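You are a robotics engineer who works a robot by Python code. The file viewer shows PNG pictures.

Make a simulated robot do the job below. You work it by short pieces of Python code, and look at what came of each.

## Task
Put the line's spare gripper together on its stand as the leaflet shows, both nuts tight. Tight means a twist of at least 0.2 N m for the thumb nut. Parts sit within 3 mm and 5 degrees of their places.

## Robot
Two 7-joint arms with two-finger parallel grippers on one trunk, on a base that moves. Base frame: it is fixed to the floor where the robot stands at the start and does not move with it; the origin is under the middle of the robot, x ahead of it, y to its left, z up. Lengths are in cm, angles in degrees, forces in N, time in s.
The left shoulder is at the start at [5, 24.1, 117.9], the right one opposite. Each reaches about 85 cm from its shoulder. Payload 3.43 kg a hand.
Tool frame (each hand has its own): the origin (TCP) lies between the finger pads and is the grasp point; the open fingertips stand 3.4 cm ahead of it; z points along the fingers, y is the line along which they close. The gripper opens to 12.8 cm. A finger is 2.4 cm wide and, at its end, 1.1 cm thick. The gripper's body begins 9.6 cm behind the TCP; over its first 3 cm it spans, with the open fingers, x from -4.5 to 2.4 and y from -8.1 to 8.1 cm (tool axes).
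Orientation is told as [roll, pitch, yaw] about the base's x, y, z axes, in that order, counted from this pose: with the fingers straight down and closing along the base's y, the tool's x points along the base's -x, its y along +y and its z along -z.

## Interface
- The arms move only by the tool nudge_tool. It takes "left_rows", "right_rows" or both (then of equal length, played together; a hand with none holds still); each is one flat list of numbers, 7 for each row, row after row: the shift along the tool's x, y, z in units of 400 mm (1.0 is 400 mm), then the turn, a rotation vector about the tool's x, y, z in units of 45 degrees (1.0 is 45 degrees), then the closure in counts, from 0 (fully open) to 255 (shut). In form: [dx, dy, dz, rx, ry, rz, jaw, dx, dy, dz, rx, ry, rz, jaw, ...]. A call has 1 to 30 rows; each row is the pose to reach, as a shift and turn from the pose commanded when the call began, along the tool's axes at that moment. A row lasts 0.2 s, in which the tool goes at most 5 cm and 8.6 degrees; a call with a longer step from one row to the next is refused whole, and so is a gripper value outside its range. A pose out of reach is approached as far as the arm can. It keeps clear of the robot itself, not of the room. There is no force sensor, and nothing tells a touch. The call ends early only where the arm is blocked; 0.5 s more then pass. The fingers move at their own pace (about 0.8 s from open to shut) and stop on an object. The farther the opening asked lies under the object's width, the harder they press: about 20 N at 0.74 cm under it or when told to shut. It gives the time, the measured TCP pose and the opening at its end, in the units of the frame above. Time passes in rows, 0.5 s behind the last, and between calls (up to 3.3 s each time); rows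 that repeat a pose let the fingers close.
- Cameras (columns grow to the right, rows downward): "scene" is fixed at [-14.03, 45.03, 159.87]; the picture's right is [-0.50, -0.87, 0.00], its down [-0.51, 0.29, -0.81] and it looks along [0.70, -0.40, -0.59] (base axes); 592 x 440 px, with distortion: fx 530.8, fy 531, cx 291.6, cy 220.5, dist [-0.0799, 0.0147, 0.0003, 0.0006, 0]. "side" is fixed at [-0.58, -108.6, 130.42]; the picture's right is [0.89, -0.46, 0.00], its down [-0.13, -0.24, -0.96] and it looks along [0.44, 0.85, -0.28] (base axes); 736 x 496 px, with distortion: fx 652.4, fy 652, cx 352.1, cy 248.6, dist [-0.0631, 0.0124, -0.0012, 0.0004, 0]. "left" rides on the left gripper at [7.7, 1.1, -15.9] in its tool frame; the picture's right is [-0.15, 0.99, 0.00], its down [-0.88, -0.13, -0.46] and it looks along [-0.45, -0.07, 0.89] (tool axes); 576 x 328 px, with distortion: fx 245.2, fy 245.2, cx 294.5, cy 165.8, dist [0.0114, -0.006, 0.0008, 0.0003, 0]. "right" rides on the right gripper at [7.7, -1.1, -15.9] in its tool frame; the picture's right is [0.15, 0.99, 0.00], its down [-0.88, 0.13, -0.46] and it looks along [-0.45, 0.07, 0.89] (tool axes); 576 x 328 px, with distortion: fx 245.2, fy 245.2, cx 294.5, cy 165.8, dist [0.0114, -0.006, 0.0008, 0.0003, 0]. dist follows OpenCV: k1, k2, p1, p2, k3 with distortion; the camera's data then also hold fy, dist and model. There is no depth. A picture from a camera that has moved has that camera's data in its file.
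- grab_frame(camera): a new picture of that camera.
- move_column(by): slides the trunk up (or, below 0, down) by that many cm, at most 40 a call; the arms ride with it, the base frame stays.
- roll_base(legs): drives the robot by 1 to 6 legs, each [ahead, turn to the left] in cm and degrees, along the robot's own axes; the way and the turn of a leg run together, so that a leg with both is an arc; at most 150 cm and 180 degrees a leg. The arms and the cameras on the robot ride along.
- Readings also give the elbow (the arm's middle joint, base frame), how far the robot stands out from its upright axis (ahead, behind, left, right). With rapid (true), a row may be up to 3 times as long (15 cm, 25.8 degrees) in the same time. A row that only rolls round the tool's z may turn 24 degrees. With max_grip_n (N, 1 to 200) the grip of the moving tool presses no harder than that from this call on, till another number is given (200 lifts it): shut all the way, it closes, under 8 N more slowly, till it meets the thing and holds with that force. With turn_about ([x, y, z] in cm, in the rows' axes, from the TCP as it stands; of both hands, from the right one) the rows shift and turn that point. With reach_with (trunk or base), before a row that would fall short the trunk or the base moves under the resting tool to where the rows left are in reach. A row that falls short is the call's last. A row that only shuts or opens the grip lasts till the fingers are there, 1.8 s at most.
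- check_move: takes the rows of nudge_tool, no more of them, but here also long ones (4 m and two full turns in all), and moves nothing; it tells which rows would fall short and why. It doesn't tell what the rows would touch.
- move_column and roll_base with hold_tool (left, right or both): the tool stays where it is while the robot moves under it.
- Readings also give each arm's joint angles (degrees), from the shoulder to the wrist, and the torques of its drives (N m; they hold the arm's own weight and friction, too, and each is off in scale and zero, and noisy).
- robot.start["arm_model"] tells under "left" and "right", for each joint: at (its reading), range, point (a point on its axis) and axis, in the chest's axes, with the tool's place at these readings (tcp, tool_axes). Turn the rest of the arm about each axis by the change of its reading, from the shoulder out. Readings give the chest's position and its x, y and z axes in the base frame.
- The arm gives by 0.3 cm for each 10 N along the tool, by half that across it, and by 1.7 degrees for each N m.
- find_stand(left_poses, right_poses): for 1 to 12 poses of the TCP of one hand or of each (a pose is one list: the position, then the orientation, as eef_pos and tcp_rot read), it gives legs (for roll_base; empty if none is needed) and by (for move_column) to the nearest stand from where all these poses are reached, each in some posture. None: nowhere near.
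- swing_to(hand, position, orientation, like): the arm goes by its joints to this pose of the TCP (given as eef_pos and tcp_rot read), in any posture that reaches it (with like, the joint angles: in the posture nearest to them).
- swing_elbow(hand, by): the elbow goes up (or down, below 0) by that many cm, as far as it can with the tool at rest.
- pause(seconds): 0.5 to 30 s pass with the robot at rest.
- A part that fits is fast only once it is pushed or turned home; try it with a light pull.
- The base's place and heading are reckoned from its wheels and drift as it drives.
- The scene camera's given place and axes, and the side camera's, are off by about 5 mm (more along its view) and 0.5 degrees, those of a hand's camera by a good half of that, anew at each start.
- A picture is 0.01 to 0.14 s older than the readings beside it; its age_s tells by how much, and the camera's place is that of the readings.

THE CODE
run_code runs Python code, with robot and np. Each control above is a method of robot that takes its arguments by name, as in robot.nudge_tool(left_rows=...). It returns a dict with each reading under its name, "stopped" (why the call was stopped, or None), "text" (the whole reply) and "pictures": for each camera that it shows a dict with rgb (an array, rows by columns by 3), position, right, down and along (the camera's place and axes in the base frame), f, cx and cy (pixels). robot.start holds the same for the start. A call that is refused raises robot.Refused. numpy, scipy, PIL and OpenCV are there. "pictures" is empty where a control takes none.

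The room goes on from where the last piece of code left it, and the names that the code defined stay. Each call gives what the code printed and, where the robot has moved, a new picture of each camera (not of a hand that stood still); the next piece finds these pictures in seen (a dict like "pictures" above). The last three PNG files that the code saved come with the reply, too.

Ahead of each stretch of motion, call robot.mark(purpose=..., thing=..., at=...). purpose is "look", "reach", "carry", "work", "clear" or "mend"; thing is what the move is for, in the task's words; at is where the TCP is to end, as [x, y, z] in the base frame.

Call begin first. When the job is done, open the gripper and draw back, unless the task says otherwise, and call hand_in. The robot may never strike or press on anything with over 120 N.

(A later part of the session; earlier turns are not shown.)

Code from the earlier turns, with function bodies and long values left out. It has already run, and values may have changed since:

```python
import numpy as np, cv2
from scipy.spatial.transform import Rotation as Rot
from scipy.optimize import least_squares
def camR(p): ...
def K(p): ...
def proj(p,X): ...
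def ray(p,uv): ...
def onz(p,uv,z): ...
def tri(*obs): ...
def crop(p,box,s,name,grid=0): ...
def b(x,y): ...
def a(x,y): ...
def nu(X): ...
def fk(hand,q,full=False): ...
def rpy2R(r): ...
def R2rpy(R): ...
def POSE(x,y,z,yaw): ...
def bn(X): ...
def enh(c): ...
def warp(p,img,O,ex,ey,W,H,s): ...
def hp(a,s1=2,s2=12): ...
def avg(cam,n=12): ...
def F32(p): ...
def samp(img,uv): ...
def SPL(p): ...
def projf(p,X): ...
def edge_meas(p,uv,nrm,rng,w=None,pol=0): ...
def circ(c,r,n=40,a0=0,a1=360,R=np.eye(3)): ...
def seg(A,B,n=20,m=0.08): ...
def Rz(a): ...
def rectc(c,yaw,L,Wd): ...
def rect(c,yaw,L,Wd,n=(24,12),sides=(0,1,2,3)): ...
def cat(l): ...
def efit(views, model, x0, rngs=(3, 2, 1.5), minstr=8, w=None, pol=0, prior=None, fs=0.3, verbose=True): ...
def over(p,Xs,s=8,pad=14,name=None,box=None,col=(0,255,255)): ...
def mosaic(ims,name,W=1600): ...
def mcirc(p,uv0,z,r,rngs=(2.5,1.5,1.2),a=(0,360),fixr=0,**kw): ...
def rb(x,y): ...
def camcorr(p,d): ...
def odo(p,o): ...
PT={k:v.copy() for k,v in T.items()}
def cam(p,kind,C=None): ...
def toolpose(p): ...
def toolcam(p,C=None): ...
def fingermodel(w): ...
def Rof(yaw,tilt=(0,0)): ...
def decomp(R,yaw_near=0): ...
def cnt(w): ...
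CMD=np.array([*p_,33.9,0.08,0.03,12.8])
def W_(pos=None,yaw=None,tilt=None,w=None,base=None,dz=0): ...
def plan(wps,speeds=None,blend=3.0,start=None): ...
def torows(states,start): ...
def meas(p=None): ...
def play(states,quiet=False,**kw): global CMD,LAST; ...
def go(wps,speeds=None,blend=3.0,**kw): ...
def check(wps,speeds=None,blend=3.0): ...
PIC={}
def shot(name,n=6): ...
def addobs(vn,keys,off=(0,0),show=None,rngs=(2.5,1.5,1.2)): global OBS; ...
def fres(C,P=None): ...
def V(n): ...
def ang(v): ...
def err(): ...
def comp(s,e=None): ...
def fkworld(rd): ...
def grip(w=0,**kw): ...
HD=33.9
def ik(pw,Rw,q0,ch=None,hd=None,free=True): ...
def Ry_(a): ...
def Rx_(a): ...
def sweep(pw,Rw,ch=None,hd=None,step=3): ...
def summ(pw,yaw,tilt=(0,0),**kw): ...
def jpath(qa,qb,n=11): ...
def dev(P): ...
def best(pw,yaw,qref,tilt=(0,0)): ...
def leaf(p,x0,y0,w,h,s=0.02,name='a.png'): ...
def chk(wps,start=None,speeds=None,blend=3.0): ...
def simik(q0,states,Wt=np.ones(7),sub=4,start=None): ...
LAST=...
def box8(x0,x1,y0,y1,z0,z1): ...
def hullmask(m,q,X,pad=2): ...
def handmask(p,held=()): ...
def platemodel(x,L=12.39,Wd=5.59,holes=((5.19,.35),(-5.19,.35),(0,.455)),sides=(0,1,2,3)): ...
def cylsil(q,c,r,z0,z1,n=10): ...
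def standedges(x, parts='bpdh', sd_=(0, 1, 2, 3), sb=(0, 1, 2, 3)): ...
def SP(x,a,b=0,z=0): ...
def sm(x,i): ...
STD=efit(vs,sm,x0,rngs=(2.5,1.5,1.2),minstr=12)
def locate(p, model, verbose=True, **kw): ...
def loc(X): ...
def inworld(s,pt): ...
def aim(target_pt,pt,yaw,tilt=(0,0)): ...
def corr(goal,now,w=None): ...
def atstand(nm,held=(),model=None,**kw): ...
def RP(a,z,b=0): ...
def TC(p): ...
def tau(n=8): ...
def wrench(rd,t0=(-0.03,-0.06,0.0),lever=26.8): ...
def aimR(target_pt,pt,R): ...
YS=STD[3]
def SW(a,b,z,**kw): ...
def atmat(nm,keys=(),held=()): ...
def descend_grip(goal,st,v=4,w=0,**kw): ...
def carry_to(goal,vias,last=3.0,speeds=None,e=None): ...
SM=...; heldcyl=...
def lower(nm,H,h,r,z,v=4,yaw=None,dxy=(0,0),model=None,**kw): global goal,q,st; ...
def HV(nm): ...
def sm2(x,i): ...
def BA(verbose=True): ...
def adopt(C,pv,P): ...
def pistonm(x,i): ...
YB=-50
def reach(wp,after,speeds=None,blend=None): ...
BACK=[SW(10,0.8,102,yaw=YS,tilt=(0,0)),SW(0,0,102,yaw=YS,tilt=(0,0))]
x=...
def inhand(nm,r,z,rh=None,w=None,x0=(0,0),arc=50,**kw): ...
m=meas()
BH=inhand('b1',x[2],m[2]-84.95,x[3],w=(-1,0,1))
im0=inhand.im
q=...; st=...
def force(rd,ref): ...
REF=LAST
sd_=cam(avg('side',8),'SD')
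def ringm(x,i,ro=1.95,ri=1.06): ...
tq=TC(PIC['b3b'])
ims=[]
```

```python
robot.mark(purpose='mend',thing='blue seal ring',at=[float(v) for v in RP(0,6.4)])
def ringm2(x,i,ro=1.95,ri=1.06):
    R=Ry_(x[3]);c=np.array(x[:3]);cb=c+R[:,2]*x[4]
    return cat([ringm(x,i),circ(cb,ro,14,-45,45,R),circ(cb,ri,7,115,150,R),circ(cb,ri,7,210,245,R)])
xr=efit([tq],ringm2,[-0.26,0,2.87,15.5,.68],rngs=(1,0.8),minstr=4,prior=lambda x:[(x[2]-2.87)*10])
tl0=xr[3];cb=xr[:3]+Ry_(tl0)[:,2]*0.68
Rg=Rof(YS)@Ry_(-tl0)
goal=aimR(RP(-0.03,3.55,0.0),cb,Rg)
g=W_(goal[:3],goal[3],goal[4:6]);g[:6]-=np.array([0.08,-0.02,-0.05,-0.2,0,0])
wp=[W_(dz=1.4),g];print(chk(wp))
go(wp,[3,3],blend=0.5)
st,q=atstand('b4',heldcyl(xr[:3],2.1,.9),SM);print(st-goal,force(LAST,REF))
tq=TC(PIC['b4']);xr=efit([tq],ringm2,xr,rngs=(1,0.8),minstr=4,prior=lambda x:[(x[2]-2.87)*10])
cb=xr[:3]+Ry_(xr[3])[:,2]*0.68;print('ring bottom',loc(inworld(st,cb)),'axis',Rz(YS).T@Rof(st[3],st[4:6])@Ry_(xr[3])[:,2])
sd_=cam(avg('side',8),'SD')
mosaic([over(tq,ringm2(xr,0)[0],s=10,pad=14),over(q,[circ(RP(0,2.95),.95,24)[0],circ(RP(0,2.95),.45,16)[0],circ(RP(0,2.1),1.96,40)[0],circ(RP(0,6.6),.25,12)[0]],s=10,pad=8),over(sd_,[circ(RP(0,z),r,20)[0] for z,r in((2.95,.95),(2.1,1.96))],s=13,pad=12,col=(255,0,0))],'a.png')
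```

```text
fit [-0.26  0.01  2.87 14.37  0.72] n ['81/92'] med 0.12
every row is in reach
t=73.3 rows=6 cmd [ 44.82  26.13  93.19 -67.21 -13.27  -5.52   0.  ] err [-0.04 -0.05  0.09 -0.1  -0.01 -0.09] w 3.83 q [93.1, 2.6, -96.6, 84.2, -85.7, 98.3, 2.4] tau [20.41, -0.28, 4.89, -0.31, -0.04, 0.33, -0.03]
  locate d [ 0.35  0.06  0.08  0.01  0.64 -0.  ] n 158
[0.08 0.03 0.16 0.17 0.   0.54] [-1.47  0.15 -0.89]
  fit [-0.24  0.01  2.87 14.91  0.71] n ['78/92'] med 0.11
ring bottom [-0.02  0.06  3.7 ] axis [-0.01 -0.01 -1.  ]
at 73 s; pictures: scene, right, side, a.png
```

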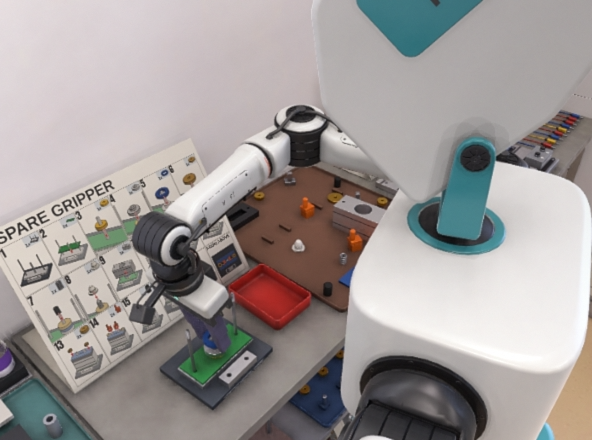

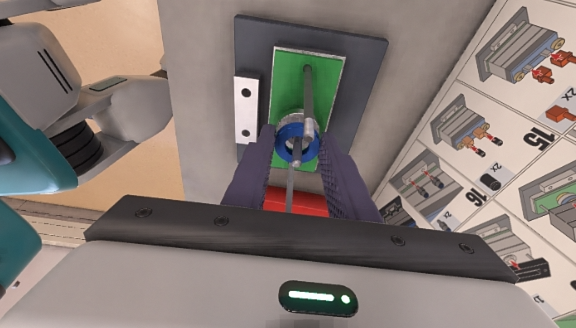

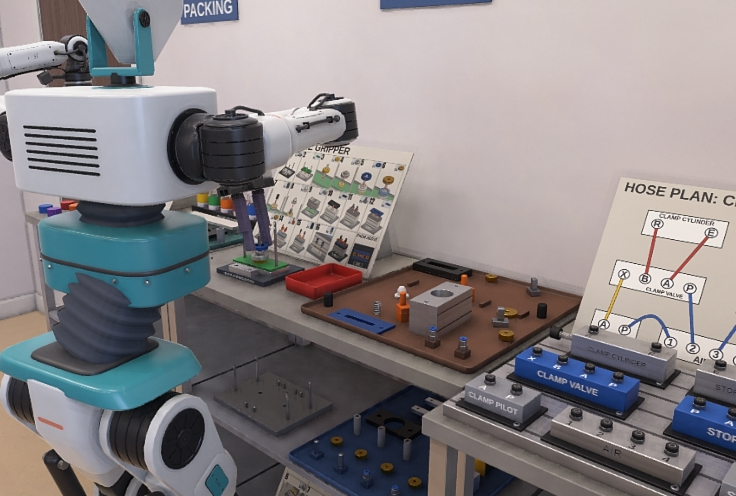

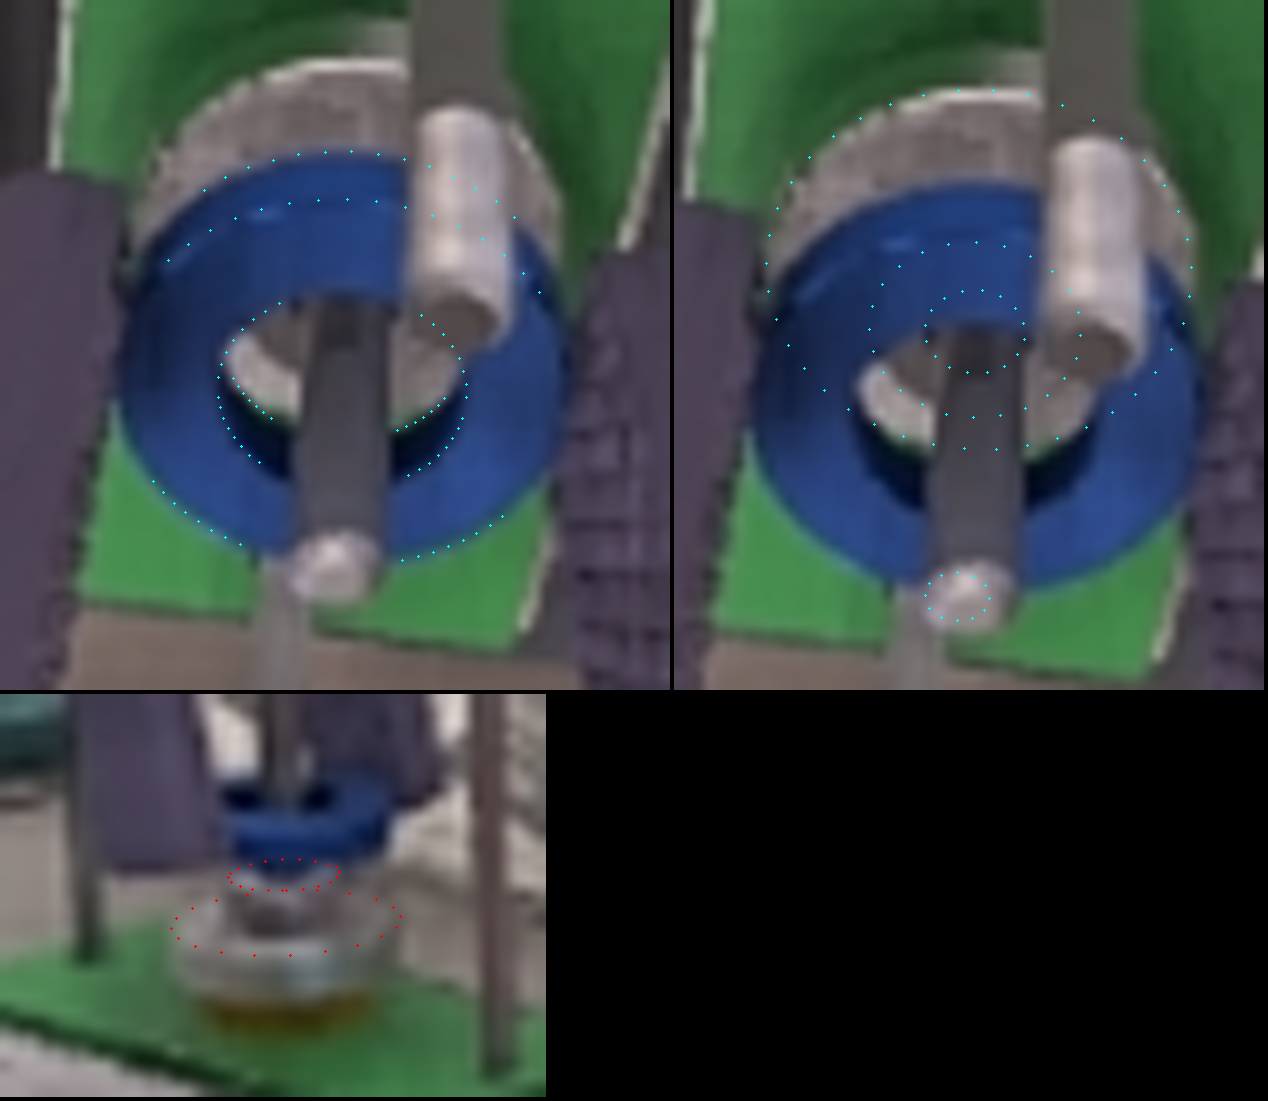

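```python
def efit(views,model,x0,rngs=(3,2,1.5),minstr=8,w=None,pol=0,prior=None,fs=0.3,verbose=True):
    x=np.array(x0,float)
    for rng in rngs:
        M=[]
        for i,p in enumerate(views):
            X,Tn=model(x,i);uv=projf(p,X);tt=projf(p,X+0.01*Tn)-uv;tt/=np.linalg.norm(tt,axis=1)[:,None]+1e-12
            nr=np.stack([tt[:,1],-tt[:,0]],1)
            o,s,ok=edge_meas(p,uv,nr,rng,w,pol);ok&=s>minstr
            if p.get('mask') is not None:
                H,W=p['mask'].shape;ok&=~p['mask'][np.clip(uv[:,1].round().astype(int),0,H-1),np.clip(uv[:,0].round().astype(int),0,W-1)]
            M.append((uv+o[:,None]*nr,nr,ok))
        def raw(x): return np.concatenate([(((projf(p,model(x,i)[0])-M[i][0])*M[i][1]).sum(1))[M[i][2]] for i,p in enumerate(views)])
        def res(x):
            e=raw(x);r=[np.sign(e)*fs*np.sqrt(np.log1p((e/fs)**2))]
            if prior is not None: r.append(np.atleast_1d(prior(x)))
            r.append((x-np.array(x0))*1e-3);return np.concatenate(r)
        x=least_squares(res,x).x
    if verbose: print('  fit',np.round(x,3).tolist(),'n',[f"{m[2].sum()}/{len(m[2])}" for m in M],'med',np.round(np.median(np.abs(raw(x))),2))
    efit.M=M;return x
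def locate(p,model,verbose=True,**kw):
    SPL(p);base=cam(p,'R');base['spl']=p['spl'];X,Tn=model;c=base['position']
    def mod(x,i):
        Rd=Rot.from_rotvec(np.radians(x[3:])).as_matrix();return (X-c-x[:3])@Rd+c,Tn@Rd
    x=efit([base],mod,np.zeros(6),rngs=kw.pop('rngs',(2.5,1.2,1.2)),minstr=kw.pop('minstr',12),prior=lambda x:x/np.array([.12,.12,.08,.12,.12,.12])*0.4,verbose=False,**kw)
    Rd=Rot.from_rotvec(np.radians(x[3:])).as_matrix();q=dict(base);q['position']=c+x[:3]
    for k in('right','down','along'): q[k]=Rd@base[k]
    pt,Rt=toolpose(p);pt=Rd@(pt-c)+c+x[:3];Rt=Rd@Rt;y,t=decomp(Rt,CMD[3])
    if verbose: print('  locate d',np.round(x,3),'n',efit.M[0][2].sum())
    return np.array([*pt,y,*t]),q
LQ={n:locate(PIC[n],SM) for n in('b2','b3','b4')}
sd_=cam(avg('side',12),'SD');sc_=cam(avg('scene',12),'SC')
st,q=LQ['b4'];print('ring bottom',loc(inworld(st,cb)),'top',loc(inworld(st,xr[:3])))
RL=Rz(YS)
vv=[dict(LQ['b2'][1],mask=None),dict(LQ['b4'][1],mask=None)]
xf=efit(vv,lambda x,i:circ(SP(STD,*x[:3]),x[3],24,135,225,RL),[0.04,0,2.1,1.96],rngs=(1.2,1),w=(1,0,0.5),prior=lambda x:[(x[3]-1.96)*100,(x[2]-2.08)*5])
top=inworld(st,xr[:3])
ims=[over(v,[circ(top,1.95,30)[0],circ(top,1.06,20)[0],circ(SP(STD,*xf[:3]),1.96,30)[0],RP(0,6.6)],s=16,pad=7,col=(255,0,0)) for v in(sd_,sc_)]
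ims+=[over(v,[circ(SP(STD,*xf[:3]),1.96,40)[0],circ(RP(0,6.6),.25,12)[0]],s=8,pad=6) for v in vv]
mosaic(ims,'a.png')
```

```text
locate d [ 0.07 -0.04  0.06 -0.03  0.   -0.07] n 163
  locate d [ 0.08 -0.11  0.04 -0.05 -0.02 -0.01] n 169
  locate d [ 0.13  0.03  0.   -0.    0.09  0.09] n 159
ring bottom [-0.02  0.01  3.68] top [-0.01  0.01  4.36]
  fit [0.053, 0.021, 2.025, 1.96] n ['24/24', '17/24'] med 0.11
at 73 s; pictures: a.png
```

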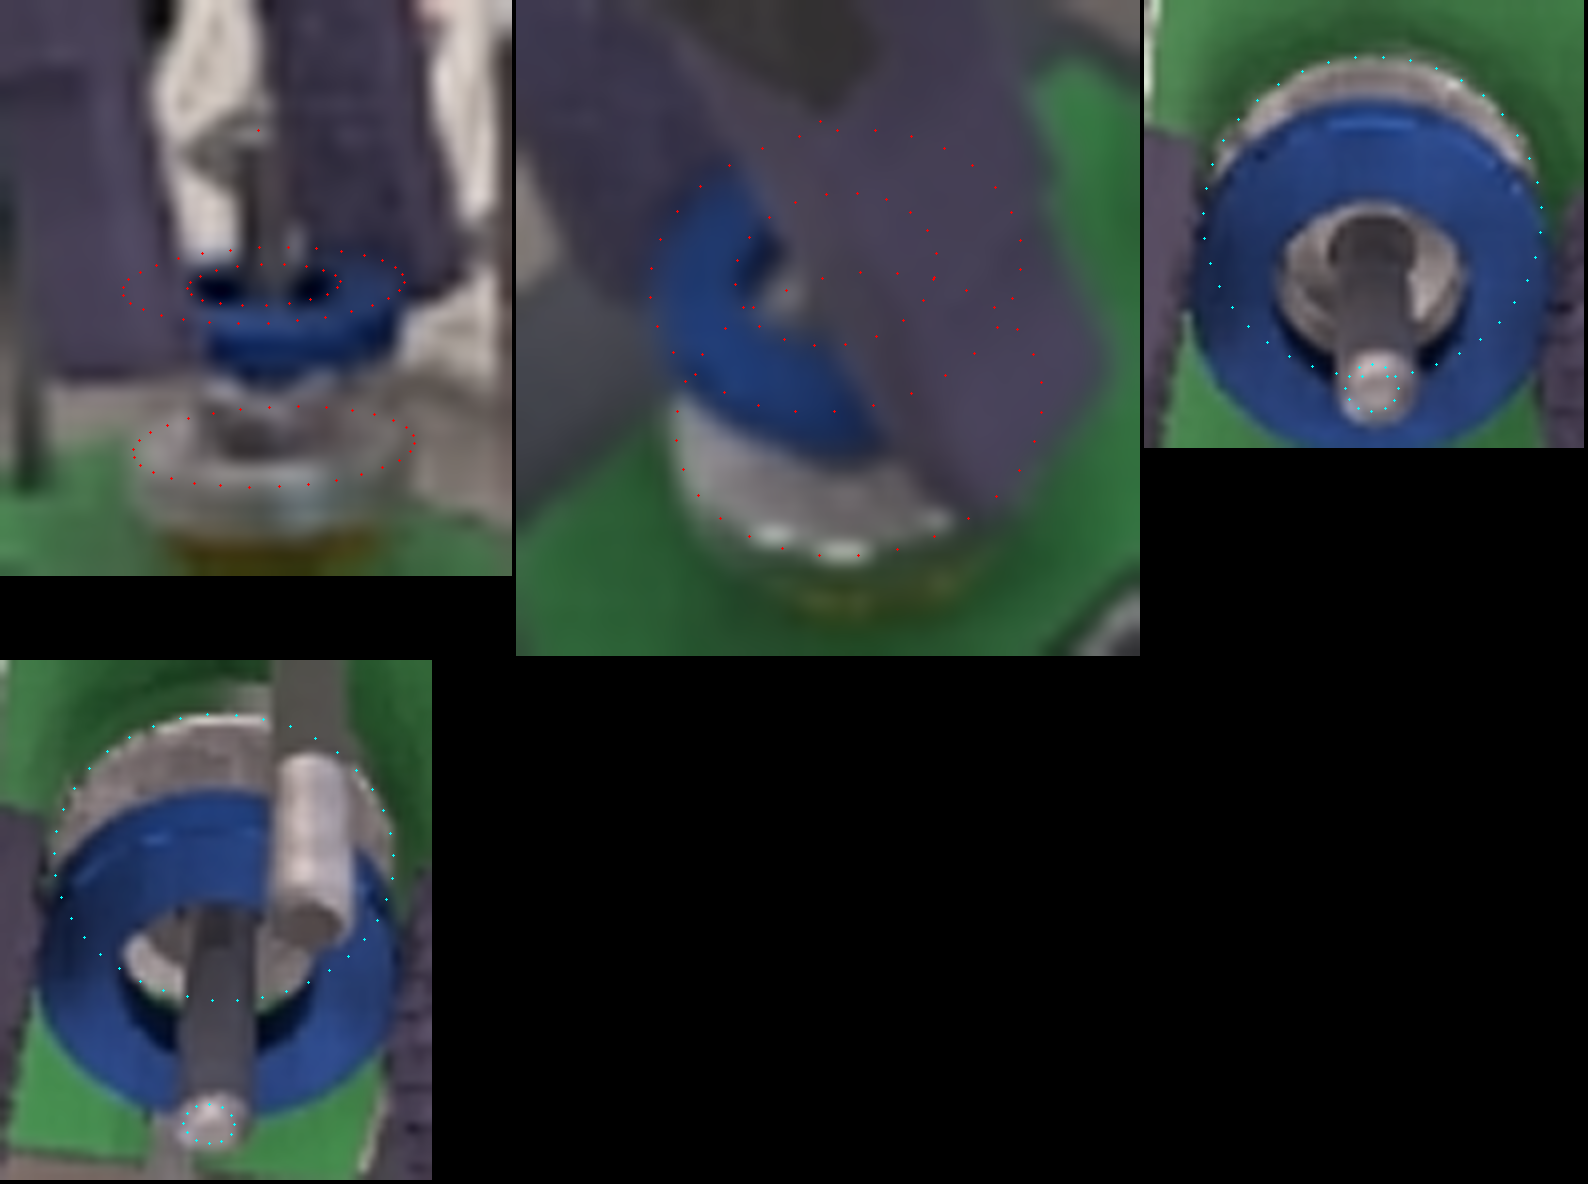

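```python
REF=LAST
s=W_(dz=-1.05)
go([s],[1.5])
st,q=atstand('b5',heldcyl(xr[:3],2.1,.9),SM);F=force(LAST,REF);print('ring bottom',loc(inworld(st,cb)),'F',F)
tq=TC(PIC['b5']);x2=efit([tq],ringm2,xr,rngs=(1,0.8),minstr=4,prior=lambda x:[(x[2]-2.87)*10])
if F[2]<2.5 and abs(x2[3]-xr[3])<1.5:
    go([W_(dz=-0.62)],[1.5])
    st,q=atstand('b6',heldcyl(xr[:3],2.1,.9),SM);F=force(LAST,REF);print('ring bottom',loc(inworld(st,cb)),'F',F)
    tq=TC(PIC['b6']);x2=efit([tq],ringm2,xr,rngs=(1,0.8),minstr=4,prior=lambda x:[(x[2]-2.87)*10])
sd_=cam(avg('side',8),'SD')
mosaic([over(tq,ringm2(x2,0)[0],s=10,pad=10),over(sd_,[circ(RP(0,z),r,20)[0] for z,r in((2.95,.95),(2.73,1.96))],s=13,pad=12,col=(255,0,0))],'a.png')
```

```text
t=74.6 rows=6 cmd [ 44.82  26.13  92.14 -67.21 -13.27  -5.52   0.  ] err [ 0.07  0.02  0.44 -0.02 -0.1  -0.04] w 3.83 q [92.5, 2.3, -97.1, 83.5, -86.2, 97.9, 2.1] tau [16.23, -0.74, 3.29, -0.46, -0.21, -0.58, 0.01]
  locate d [0.07 0.03 0.07 0.   0.08 0.06] n 164
ring bottom [-0.06  0.08  3.06] F [ 1.29 -0.48  8.9 ]
  fit [-0.238, 0.017, 2.871, 14.683, 0.712] n ['72/92'] med 0.1
at 75 s; pictures: scene, right, side, a.png
```

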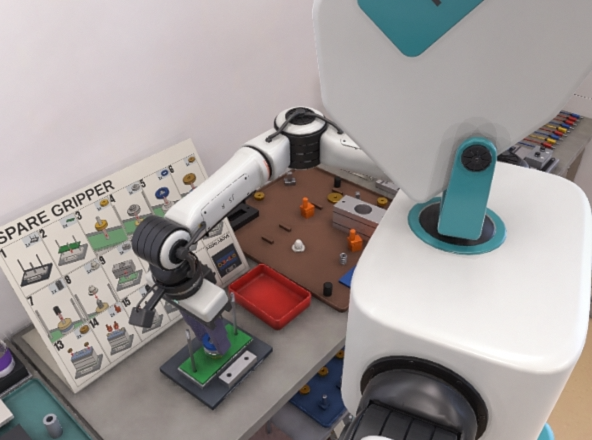

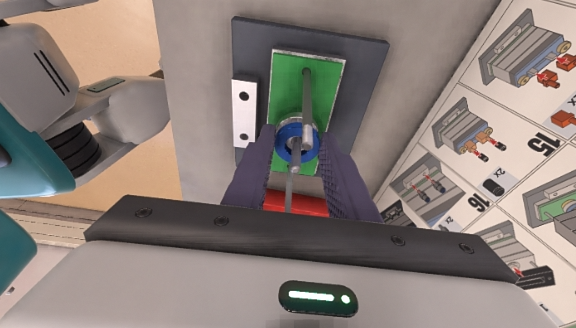

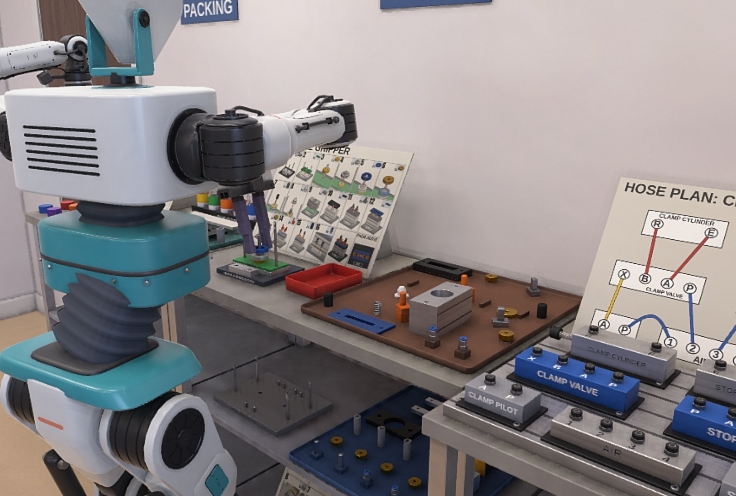

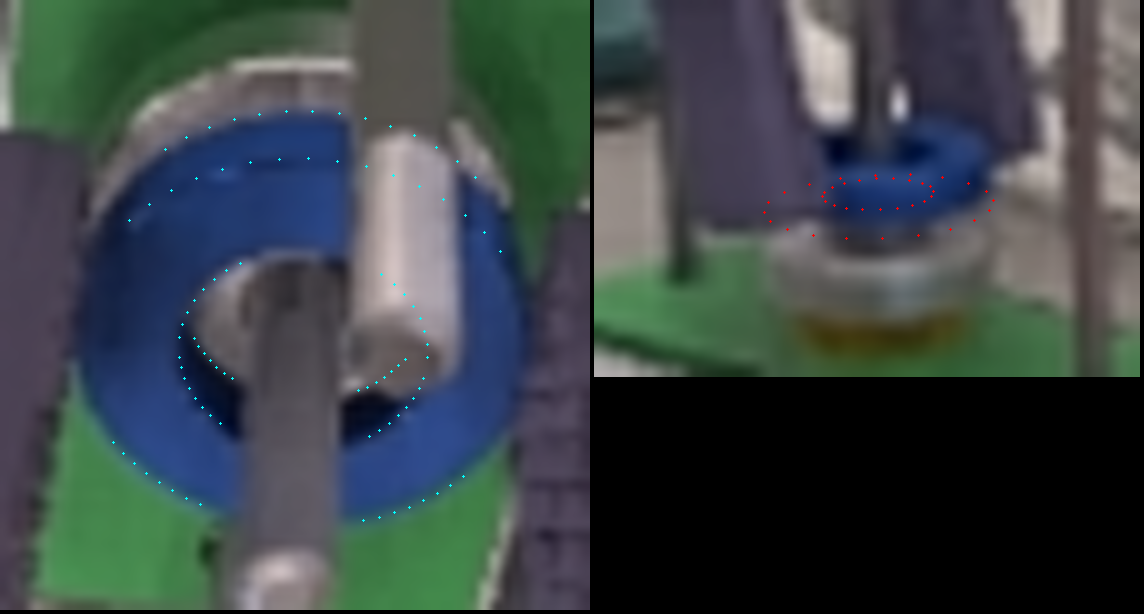

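```python
def nud(dx=0,dy=0,dz=0,dyaw=0,w=None,base=None):
    s=(CMD if base is None else base).copy();s[:3]+=Rz(YS)@np.array([dx,dy,dz]);s[3]+=dyaw
    if w is not None: s[6]=w
    return s
def ringstat(nm):
    global st,q,x2,F,tq
    st,q=atstand(nm,heldcyl(xr[:3],2.1,.9),SM);F=force(LAST,REF);print('ring bottom',loc(inworld(st,cb)),'F',F)
    tq=TC(PIC[nm]);x2=efit([tq],ringm2,xr,rngs=(1,0.8),minstr=4,prior=lambda x:[(x[2]-2.87)*10])
play([nud(0.02,-0.05,0.13),nud(0.05,-0.12,0.15),nud(0.08,-0.18,0.15)])
ringstat('b6')
```

```text
t=75.4 rows=3 cmd [ 44.68  25.98  92.29 -67.21 -13.27  -5.52   0.  ] err [ 0.36  0.16  0.31 -0.14  0.18 -0.3 ] w 3.83 q [92.5, 2.5, -97.1, 84.0, -86.4, 97.8, 2.4] tau [15.26, -0.04, 3.0, 0.53, 0.6, -0.08, 0.08]
  locate d [-0.1   0.03  0.07 -0.09  0.15  0.12] n 159
ring bottom [-0.06  0.06  3.07] F [-0.71  2.51  8.63]
  fit [-0.239, 0.018, 2.871, 14.848, 0.718] n ['72/92'] med 0.11
at 75 s; pictures: scene, side
```

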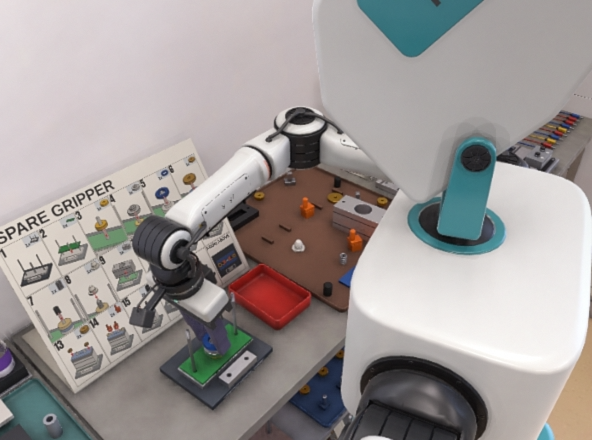

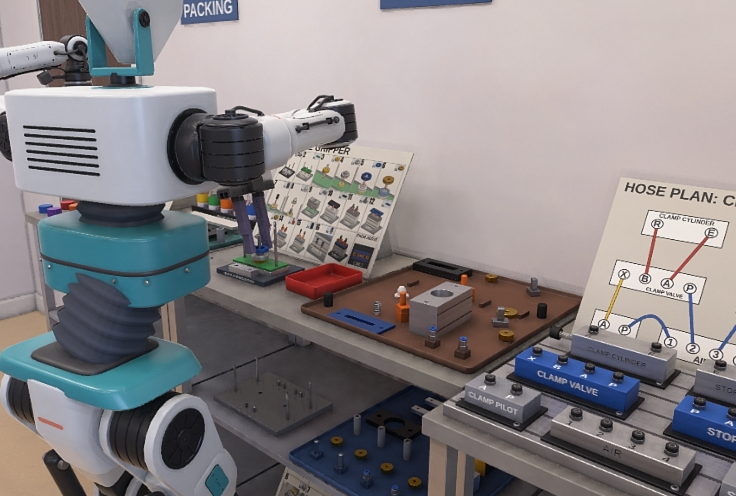

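```python
play([nud(0.0,-0.02,0.06),nud(0.01,-0.04,0.11),nud(0.02,-0.06,0.15),nud(0.02,-0.08,0.17)])
ringstat('b7')
```

```text
t=76.5 rows=4 cmd [ 44.62  25.93  92.46 -67.21 -13.27  -5.52   0.  ] err [ 0.31  0.03  0.19  0.    0.26 -0.1 ] w 3.83 q [92.5, 2.7, -97.1, 84.5, -86.4, 97.7, 2.6] tau [19.68, 0.64, 4.56, 0.15, 0.18, 0.32, 0.07]
  locate d [ 0.01 -0.17 -0.18  0.2  -0.12 -0.18] n 171
ring bottom [ 0.24 -0.05  2.85] F [-0.36  0.85  1.26]
  fit [-0.241, 0.011, 2.87, 14.702, 0.69] n ['77/92'] med 0.11
at 76 s; pictures: scene, side
```

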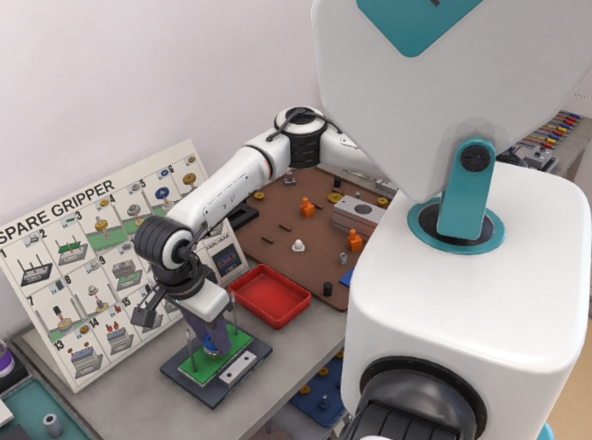

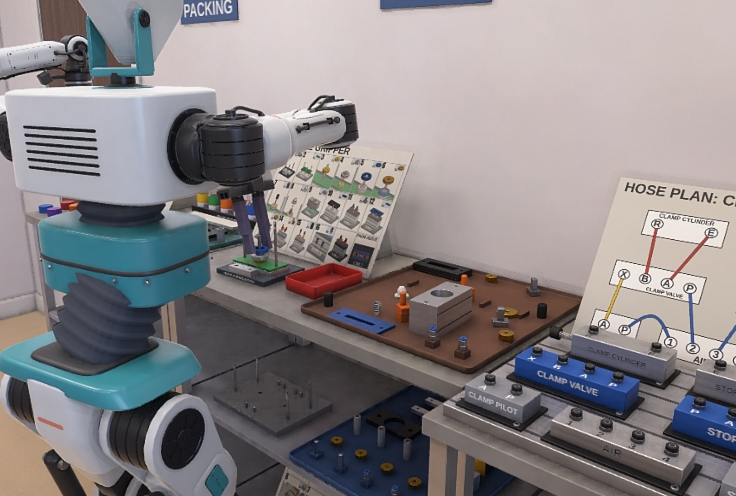

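```python
print(PIC['b7']['allpos'])
ringstat('b8');print(PIC['b8']['allpos'][[0,-1]])
sd_=cam(avg('side',8),'SD');top=inworld(st,xr[:3])
mosaic([over(q,[circ(SP(STD,*xf[:3]),1.96,40)[0],circ(RP(0,6.6),.25,12)[0]],s=10,pad=12),over(sd_,[circ(top,1.95,30)[0],circ(SP(STD,*xf[:3]),1.96,30)[0]],s=14,pad=10,col=(255,0,0)),over(q,SM[0],s=4,pad=8)],'a.png')
```

```text
[[ 39.43  36.01 106.18]
 [ 39.43  36.01 106.18]
 [ 39.43  36.01 106.18]
 [ 39.43  36.01 106.18]
 [ 39.43  36.01 106.18]
 [ 39.43  36.01 106.18]]
  locate d [ 0.01 -0.17 -0.18  0.2  -0.11 -0.21] n 175
ring bottom [ 0.24 -0.05  2.85] F [-0.36  0.85  1.26]
  fit [-0.24, 0.011, 2.869, 14.627, 0.688] n ['78/92'] med 0.11
[[ 39.43  36.01 106.18]
 [ 39.43  36.01 106.18]]
at 76 s; pictures: a.png
```

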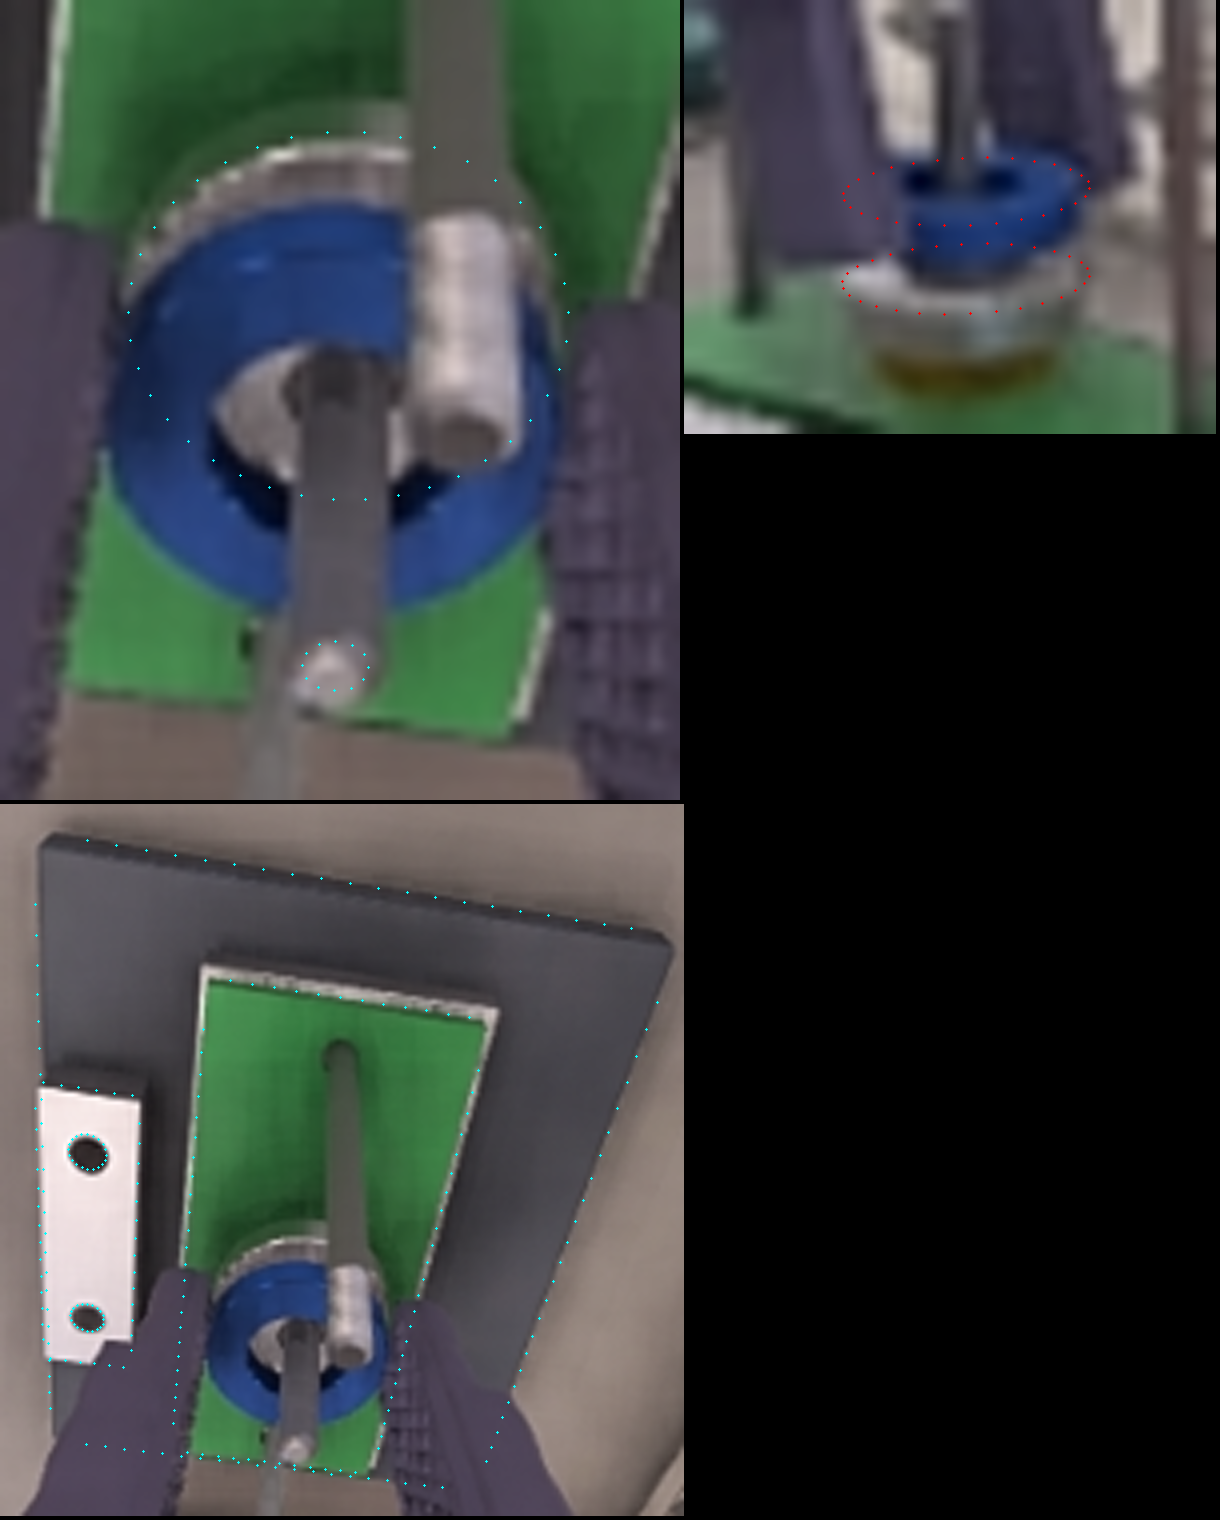

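```python
def visrect(campos,c,yaw,L,Wd,h,n=(24,14),tol=0.02):
    C=rectc(c,yaw,L,Wd);l=[]
    for i in range(4):
        mid=(C[i]+C[(i+1)%4])/2;o=mid-np.array(c);o/=np.linalg.norm(o);d=campos-mid
        if (o@d)/d[2]*h<tol: l.append(seg(C[i],C[(i+1)%4],n[i%2]))
    return l
TOP=[(RP(0,0.45,0.02),STD[3]+0.09,12.39,5.59,0.45)]   # top plate of the stack: centre, yaw, length, width, height of its side
def smodel(p):
    cp=cam(p,'R')['position'];l=[standedges(STD,'ph')]
    l+=visrect(cp,SP(STD,0,STD[12],STD[13]),STD[3],STD[14],STD[15],1.0)
    for t in TOP: l+=visrect(cp,*t)
    return cat(l)
def atstand(nm,held=(),model=None,**kw):
    p=shot(nm);p['mask']=handmask(p,held);return locate(p,smodel(p),**kw)
for n in('b4','b5','b6','b8'):
    s_,_q=locate(PIC[n],smodel(PIC[n]));print(n,loc(inworld(s_,cb)))
play([nud(0,0.01,-0.1),nud(0,0.02,-0.2),nud(0,0.02,-0.3)])
ringstat('b9')
```

```text
locate d [ 0.12  0.02 -0.03 -0.04  0.03  0.01] n 138
b4 [0.01 0.01 3.67]
  locate d [ 0.06  0.02  0.04 -0.01  0.04  0.06] n 139
b5 [-0.05  0.07  3.03]
  locate d [-0.1  -0.    0.03 -0.07  0.08  0.04] n 141
b6 [-0.02  0.05  3.04]
  locate d [-0.02  0.06 -0.07 -0.04  0.05 -0.06] n 135
b8 [ 0.06 -0.04  3.  ]
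t=77.3 rows=3 cmd [ 44.63  25.94  92.16 -67.21 -13.27  -5.52   0.  ] err [ 0.21  0.03  0.02 -0.13  0.17 -0.21] w 3.83 q [92.2, 2.6, -97.4, 84.5, -86.7, 97.3, 2.7] tau [18.14, 0.24, 4.32, 0.43, 0.48, 0.34, -0.04]
  locate d [-0.01  0.07  0.06  0.01  0.05  0.09] n 136
ring bottom [ 0.01 -0.06  2.64] F [-0.78  2.01  2.59]
  fit [-0.241, 0.011, 2.875, 14.827, 0.687] n ['71/92'] med 0.11
at 77 s; pictures: scene, right, side
```

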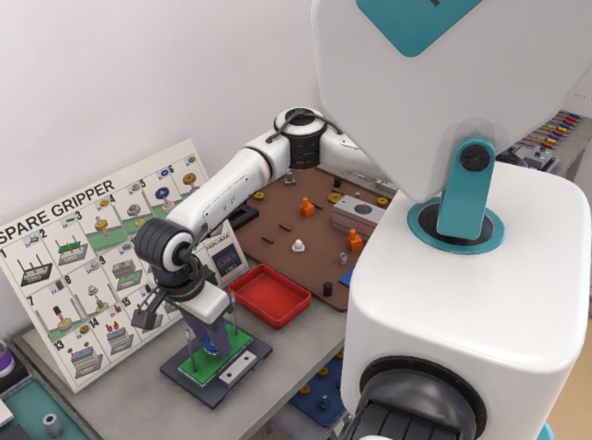

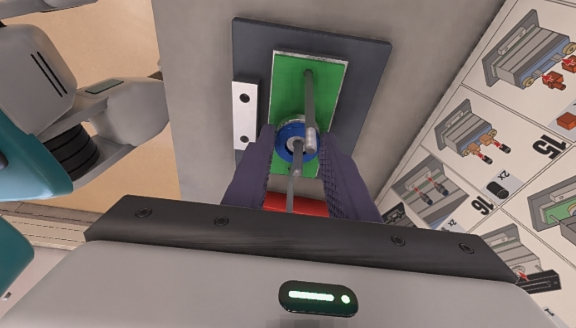

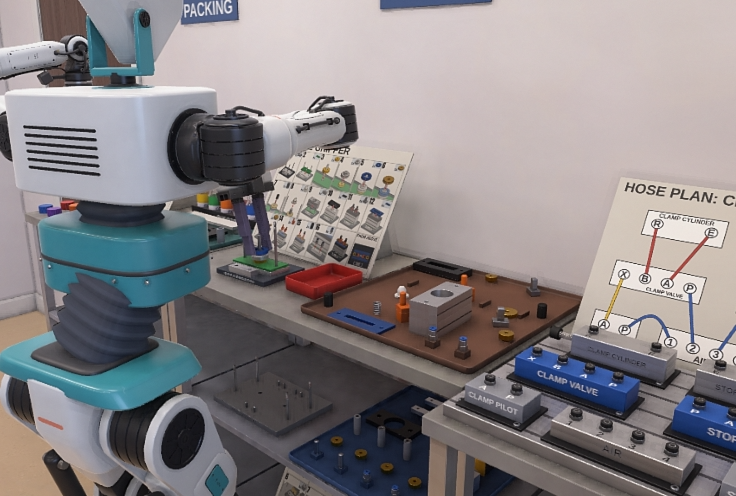

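```python
robot.mark(purpose='carry',thing='blue seal ring',at=[float(v) for v in nud(0,0.14,-0.85)[:3]])
go([nud(-0.04,0.13,-0.25),nud(-0.04,0.15,-0.85)],[2,2],blend=0.1)
ringstat('b10')
sd_=cam(avg('side',8),'SD')
mosaic([over(q,[circ(RP(0,2.97),1.0,40)[0]],s=10,pad=18),over(sd_,[circ(RP(0,2.73),1.95,30)[0],circ(SP(STD,*xf[:3]),1.96,30)[0]],s=14,pad=10,col=(255,0,0))],'a.png')
```

```text
t=78.4 rows=5 cmd [ 44.76  26.04  91.31 -67.21 -13.27  -5.52   0.  ] err [ 0.2   0.12  0.6  -0.05 -0.1  -0.48] w 3.85 q [91.8, 2.2, -97.8, 83.8, -87.0, 97.2, 2.6] tau [12.38, -0.96, 2.25, -0.24, -0.01, -1.17, -0.05]
  locate d [-0.08 -0.05 -0.02  0.06  0.12  0.03] n 128
ring bottom [-0.04 -0.01  2.27] F [ 1.91  0.4  15.34]
  fit [-0.241, 0.081, 2.874, 13.707, 0.674] n ['62/92'] med 0.26
at 78 s; pictures: scene, right, side, a.png
```

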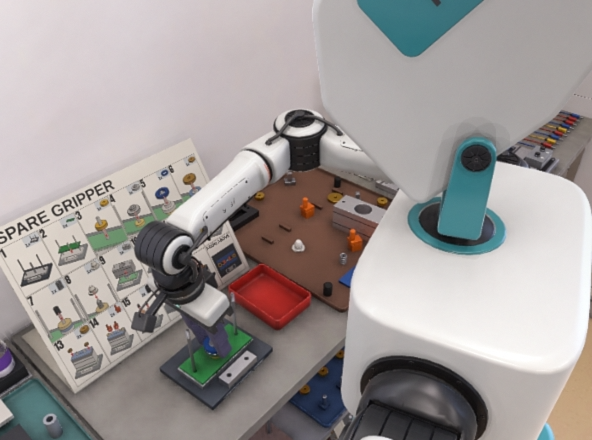

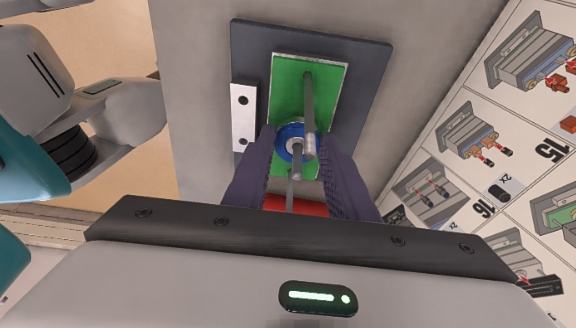

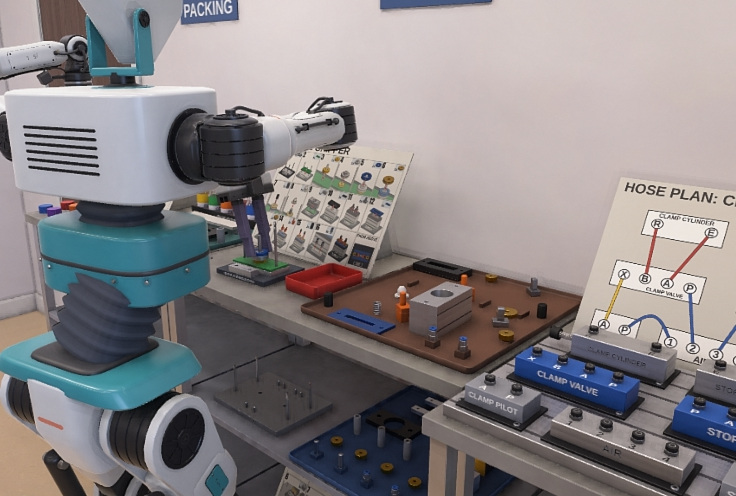

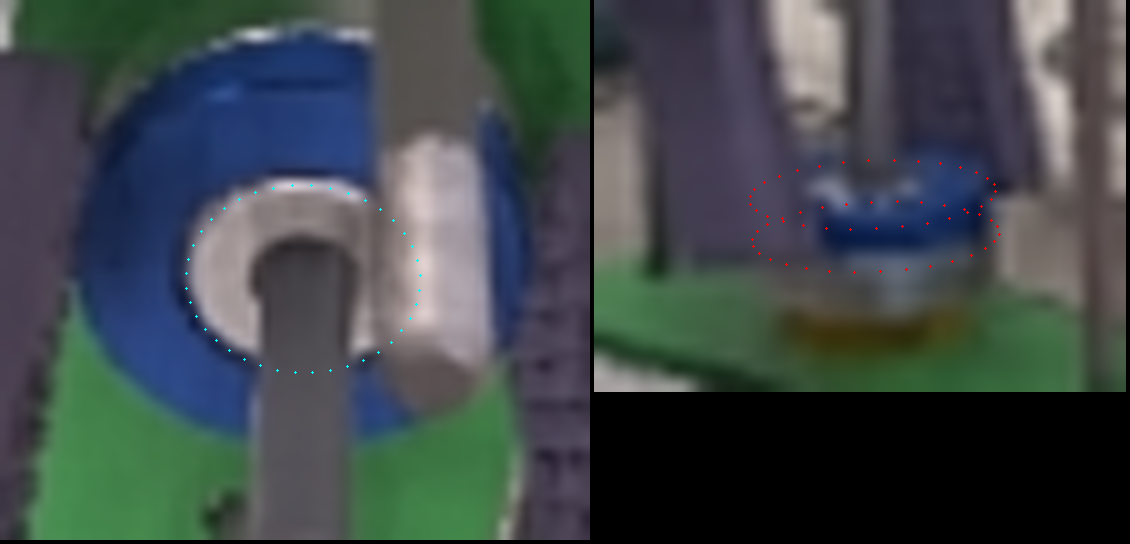

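```python
robot.mark(purpose='clear',thing='blue seal ring',at=[float(v) for v in SP(STD,0,0,9)])
play([nud(dz=0.2,w=5.3),nud(dz=0.4,w=5.3),nud(dz=0.6,w=5.3)])
D_=PT['brass'];YD=-68.0
print(nu(D_),[nu(onz(HV('p0'),uv,85.1)) for uv in[(60+470/3,292/3),(60+480/3,266/3),(60+582/3,300/3),(60+574/3,327/3)]])
go([SW(0.1,0,95.8,yaw=YS,tilt=(0,0))],[8])
st,q=atstand('b11');sd_=cam(avg('side',8),'SD');sc_=cam(avg('scene',8),'SC')
mosaic([over(q,[circ(RP(0,2.97),1.0,40)[0],circ(RP(0,2.8),1.95,40)[0]],s=10,pad=8)]+[over(v,[circ(RP(0,2.8),1.95,30)[0],circ(RP(0,2.97),1.0,20)[0]],s=14,pad=10,col=(255,0,0)) for v in(sd_,sc_)],'a.png')
```

```text
t=79.5 rows=3 cmd [ 44.76  26.04  91.91 -67.21 -13.27  -5.52   5.3 ] err [ 0.14 -0.02 -0.04  0.08  0.21  0.02] w 5.35 q [91.8, 2.7, -97.6, 84.3, -86.9, 97.0, 2.5] tau [21.04, 0.7, 5.04, -0.45, -0.01, 0.3, -0.04]
[ 62.79 -49.34  84.97] [array([ 62.57, -52.57,  85.1 ]), array([ 62.76, -51.76,  85.1 ]), array([ 65.78, -51.95,  85.1 ]), array([ 65.69, -52.79,  85.1 ])]
t=81.0 rows=5 cmd [ 45.31  25.14  95.8  -67.41   0.     0.     5.3 ] err [ 0.16 -0.1  -0.06 -0.11  0.17 -0.2 ] w 5.35 q [93.4, 15.8, -90.8, 98.3, -87.1, 89.8, 3.9] tau [20.76, -0.39, 5.33, -0.41, 0.03, 0.06, -0.07]
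  locate d [-0.02  0.04  0.06 -0.06 -0.04 -0.06] n 152
at 81 s; pictures: scene, right, side, a.png
```

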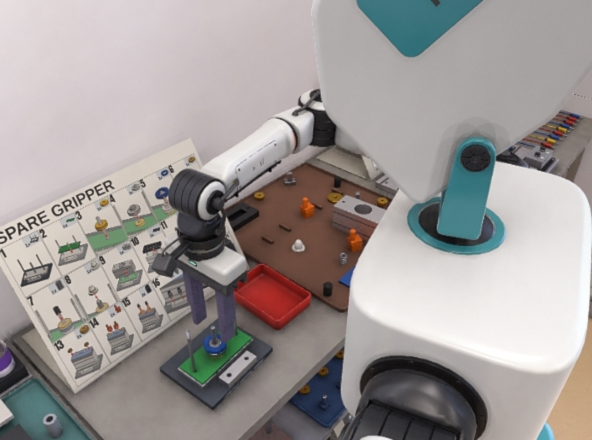

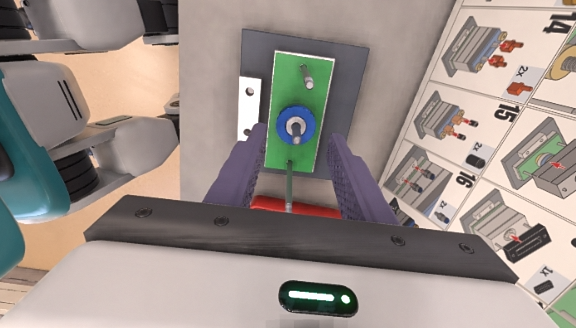

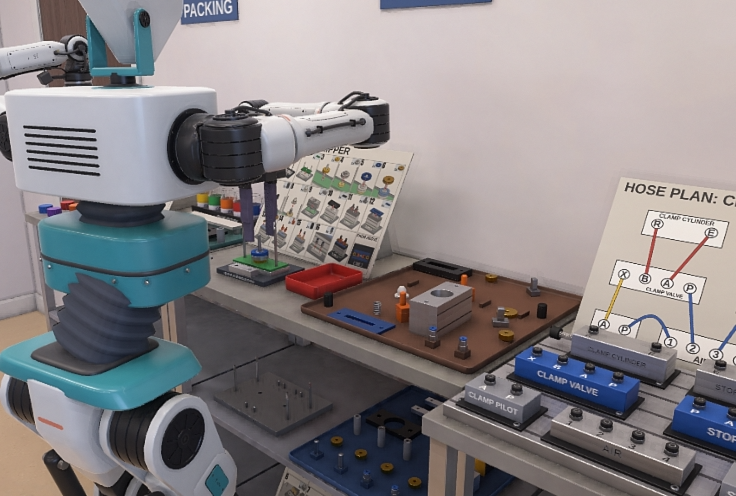

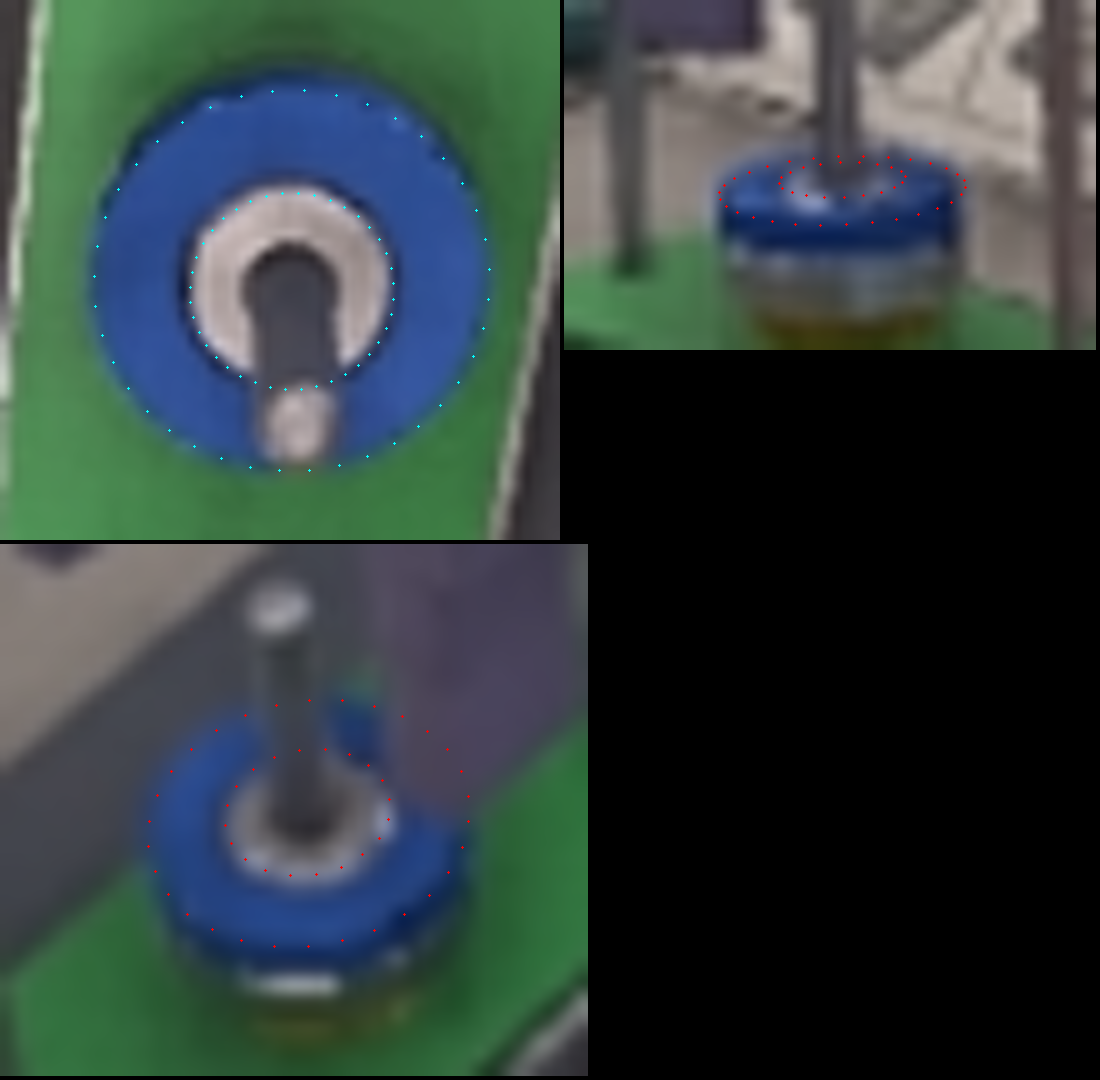

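```python
def foot(c,yaw,w,z=None,th=1.1):
    c=np.array(c,float)
    if z is not None: c[2]=z
    return [rect(c+Rz(yaw)@[0,s*(w/2+th/2),0],yaw,2.4,th,(8,4))[0] for s in(1,-1)]
vp0=V('Rp0');YD=-80
over(vp0,foot(D_,YD,5.0,84.9),s=5,pad=40,name='b.png')
robot.mark(purpose='reach',thing='brass disc',at=[float(D_[0]),float(D_[1]),87.85])
wp=[SW(11,0.2,96.5),W_([D_[0],D_[1],97],YD,(0,0),5.0),W_([D_[0],D_[1],91.4],YD,(0,0),5.0)]
if reach(wp,[W_([D_[0],D_[1],87.8],YD),W_([D_[0],D_[1],97],YD)]+BACK,speeds=[22,23,9],blend=[4,3]):
    st,q=atmat('d0')
    x=efit([q],lambda x,i:cat([circ([x[0],x[1],84.97],x[2],24,YD-70,YD+70),circ([x[0],x[1],84.97],.455,24)]),[D_[0],D_[1],1.96],rngs=(4,2,1.2))
    print(st);over(q,[circ([x[0],x[1],84.97],x[2])[0]]+foot([x[0],x[1],84.9],YD,5.0),s=5,pad=40,name='a.png');
```

```text
t=84.8 rows=17 cmd [ 77.06 -21.03  91.4  -80.     0.     0.     5.  ] err [ 0.04 -0.1   0.15 -0.24  0.09  0.11] w 5.05 q [89.3, 80.6, -94.2, 79.2, -89.1, 85.2, -67.3] tau [11.91, -0.62, 5.18, -0.32, -0.06, -0.11, -0.03]
  fit [77.208, -21.167, 1.92] n ['48/48'] med 0.09
[ 77.09 -21.13  91.55 -80.24   0.09   0.11]
at 85 s; pictures: scene, right, side, b.png, a.png
```

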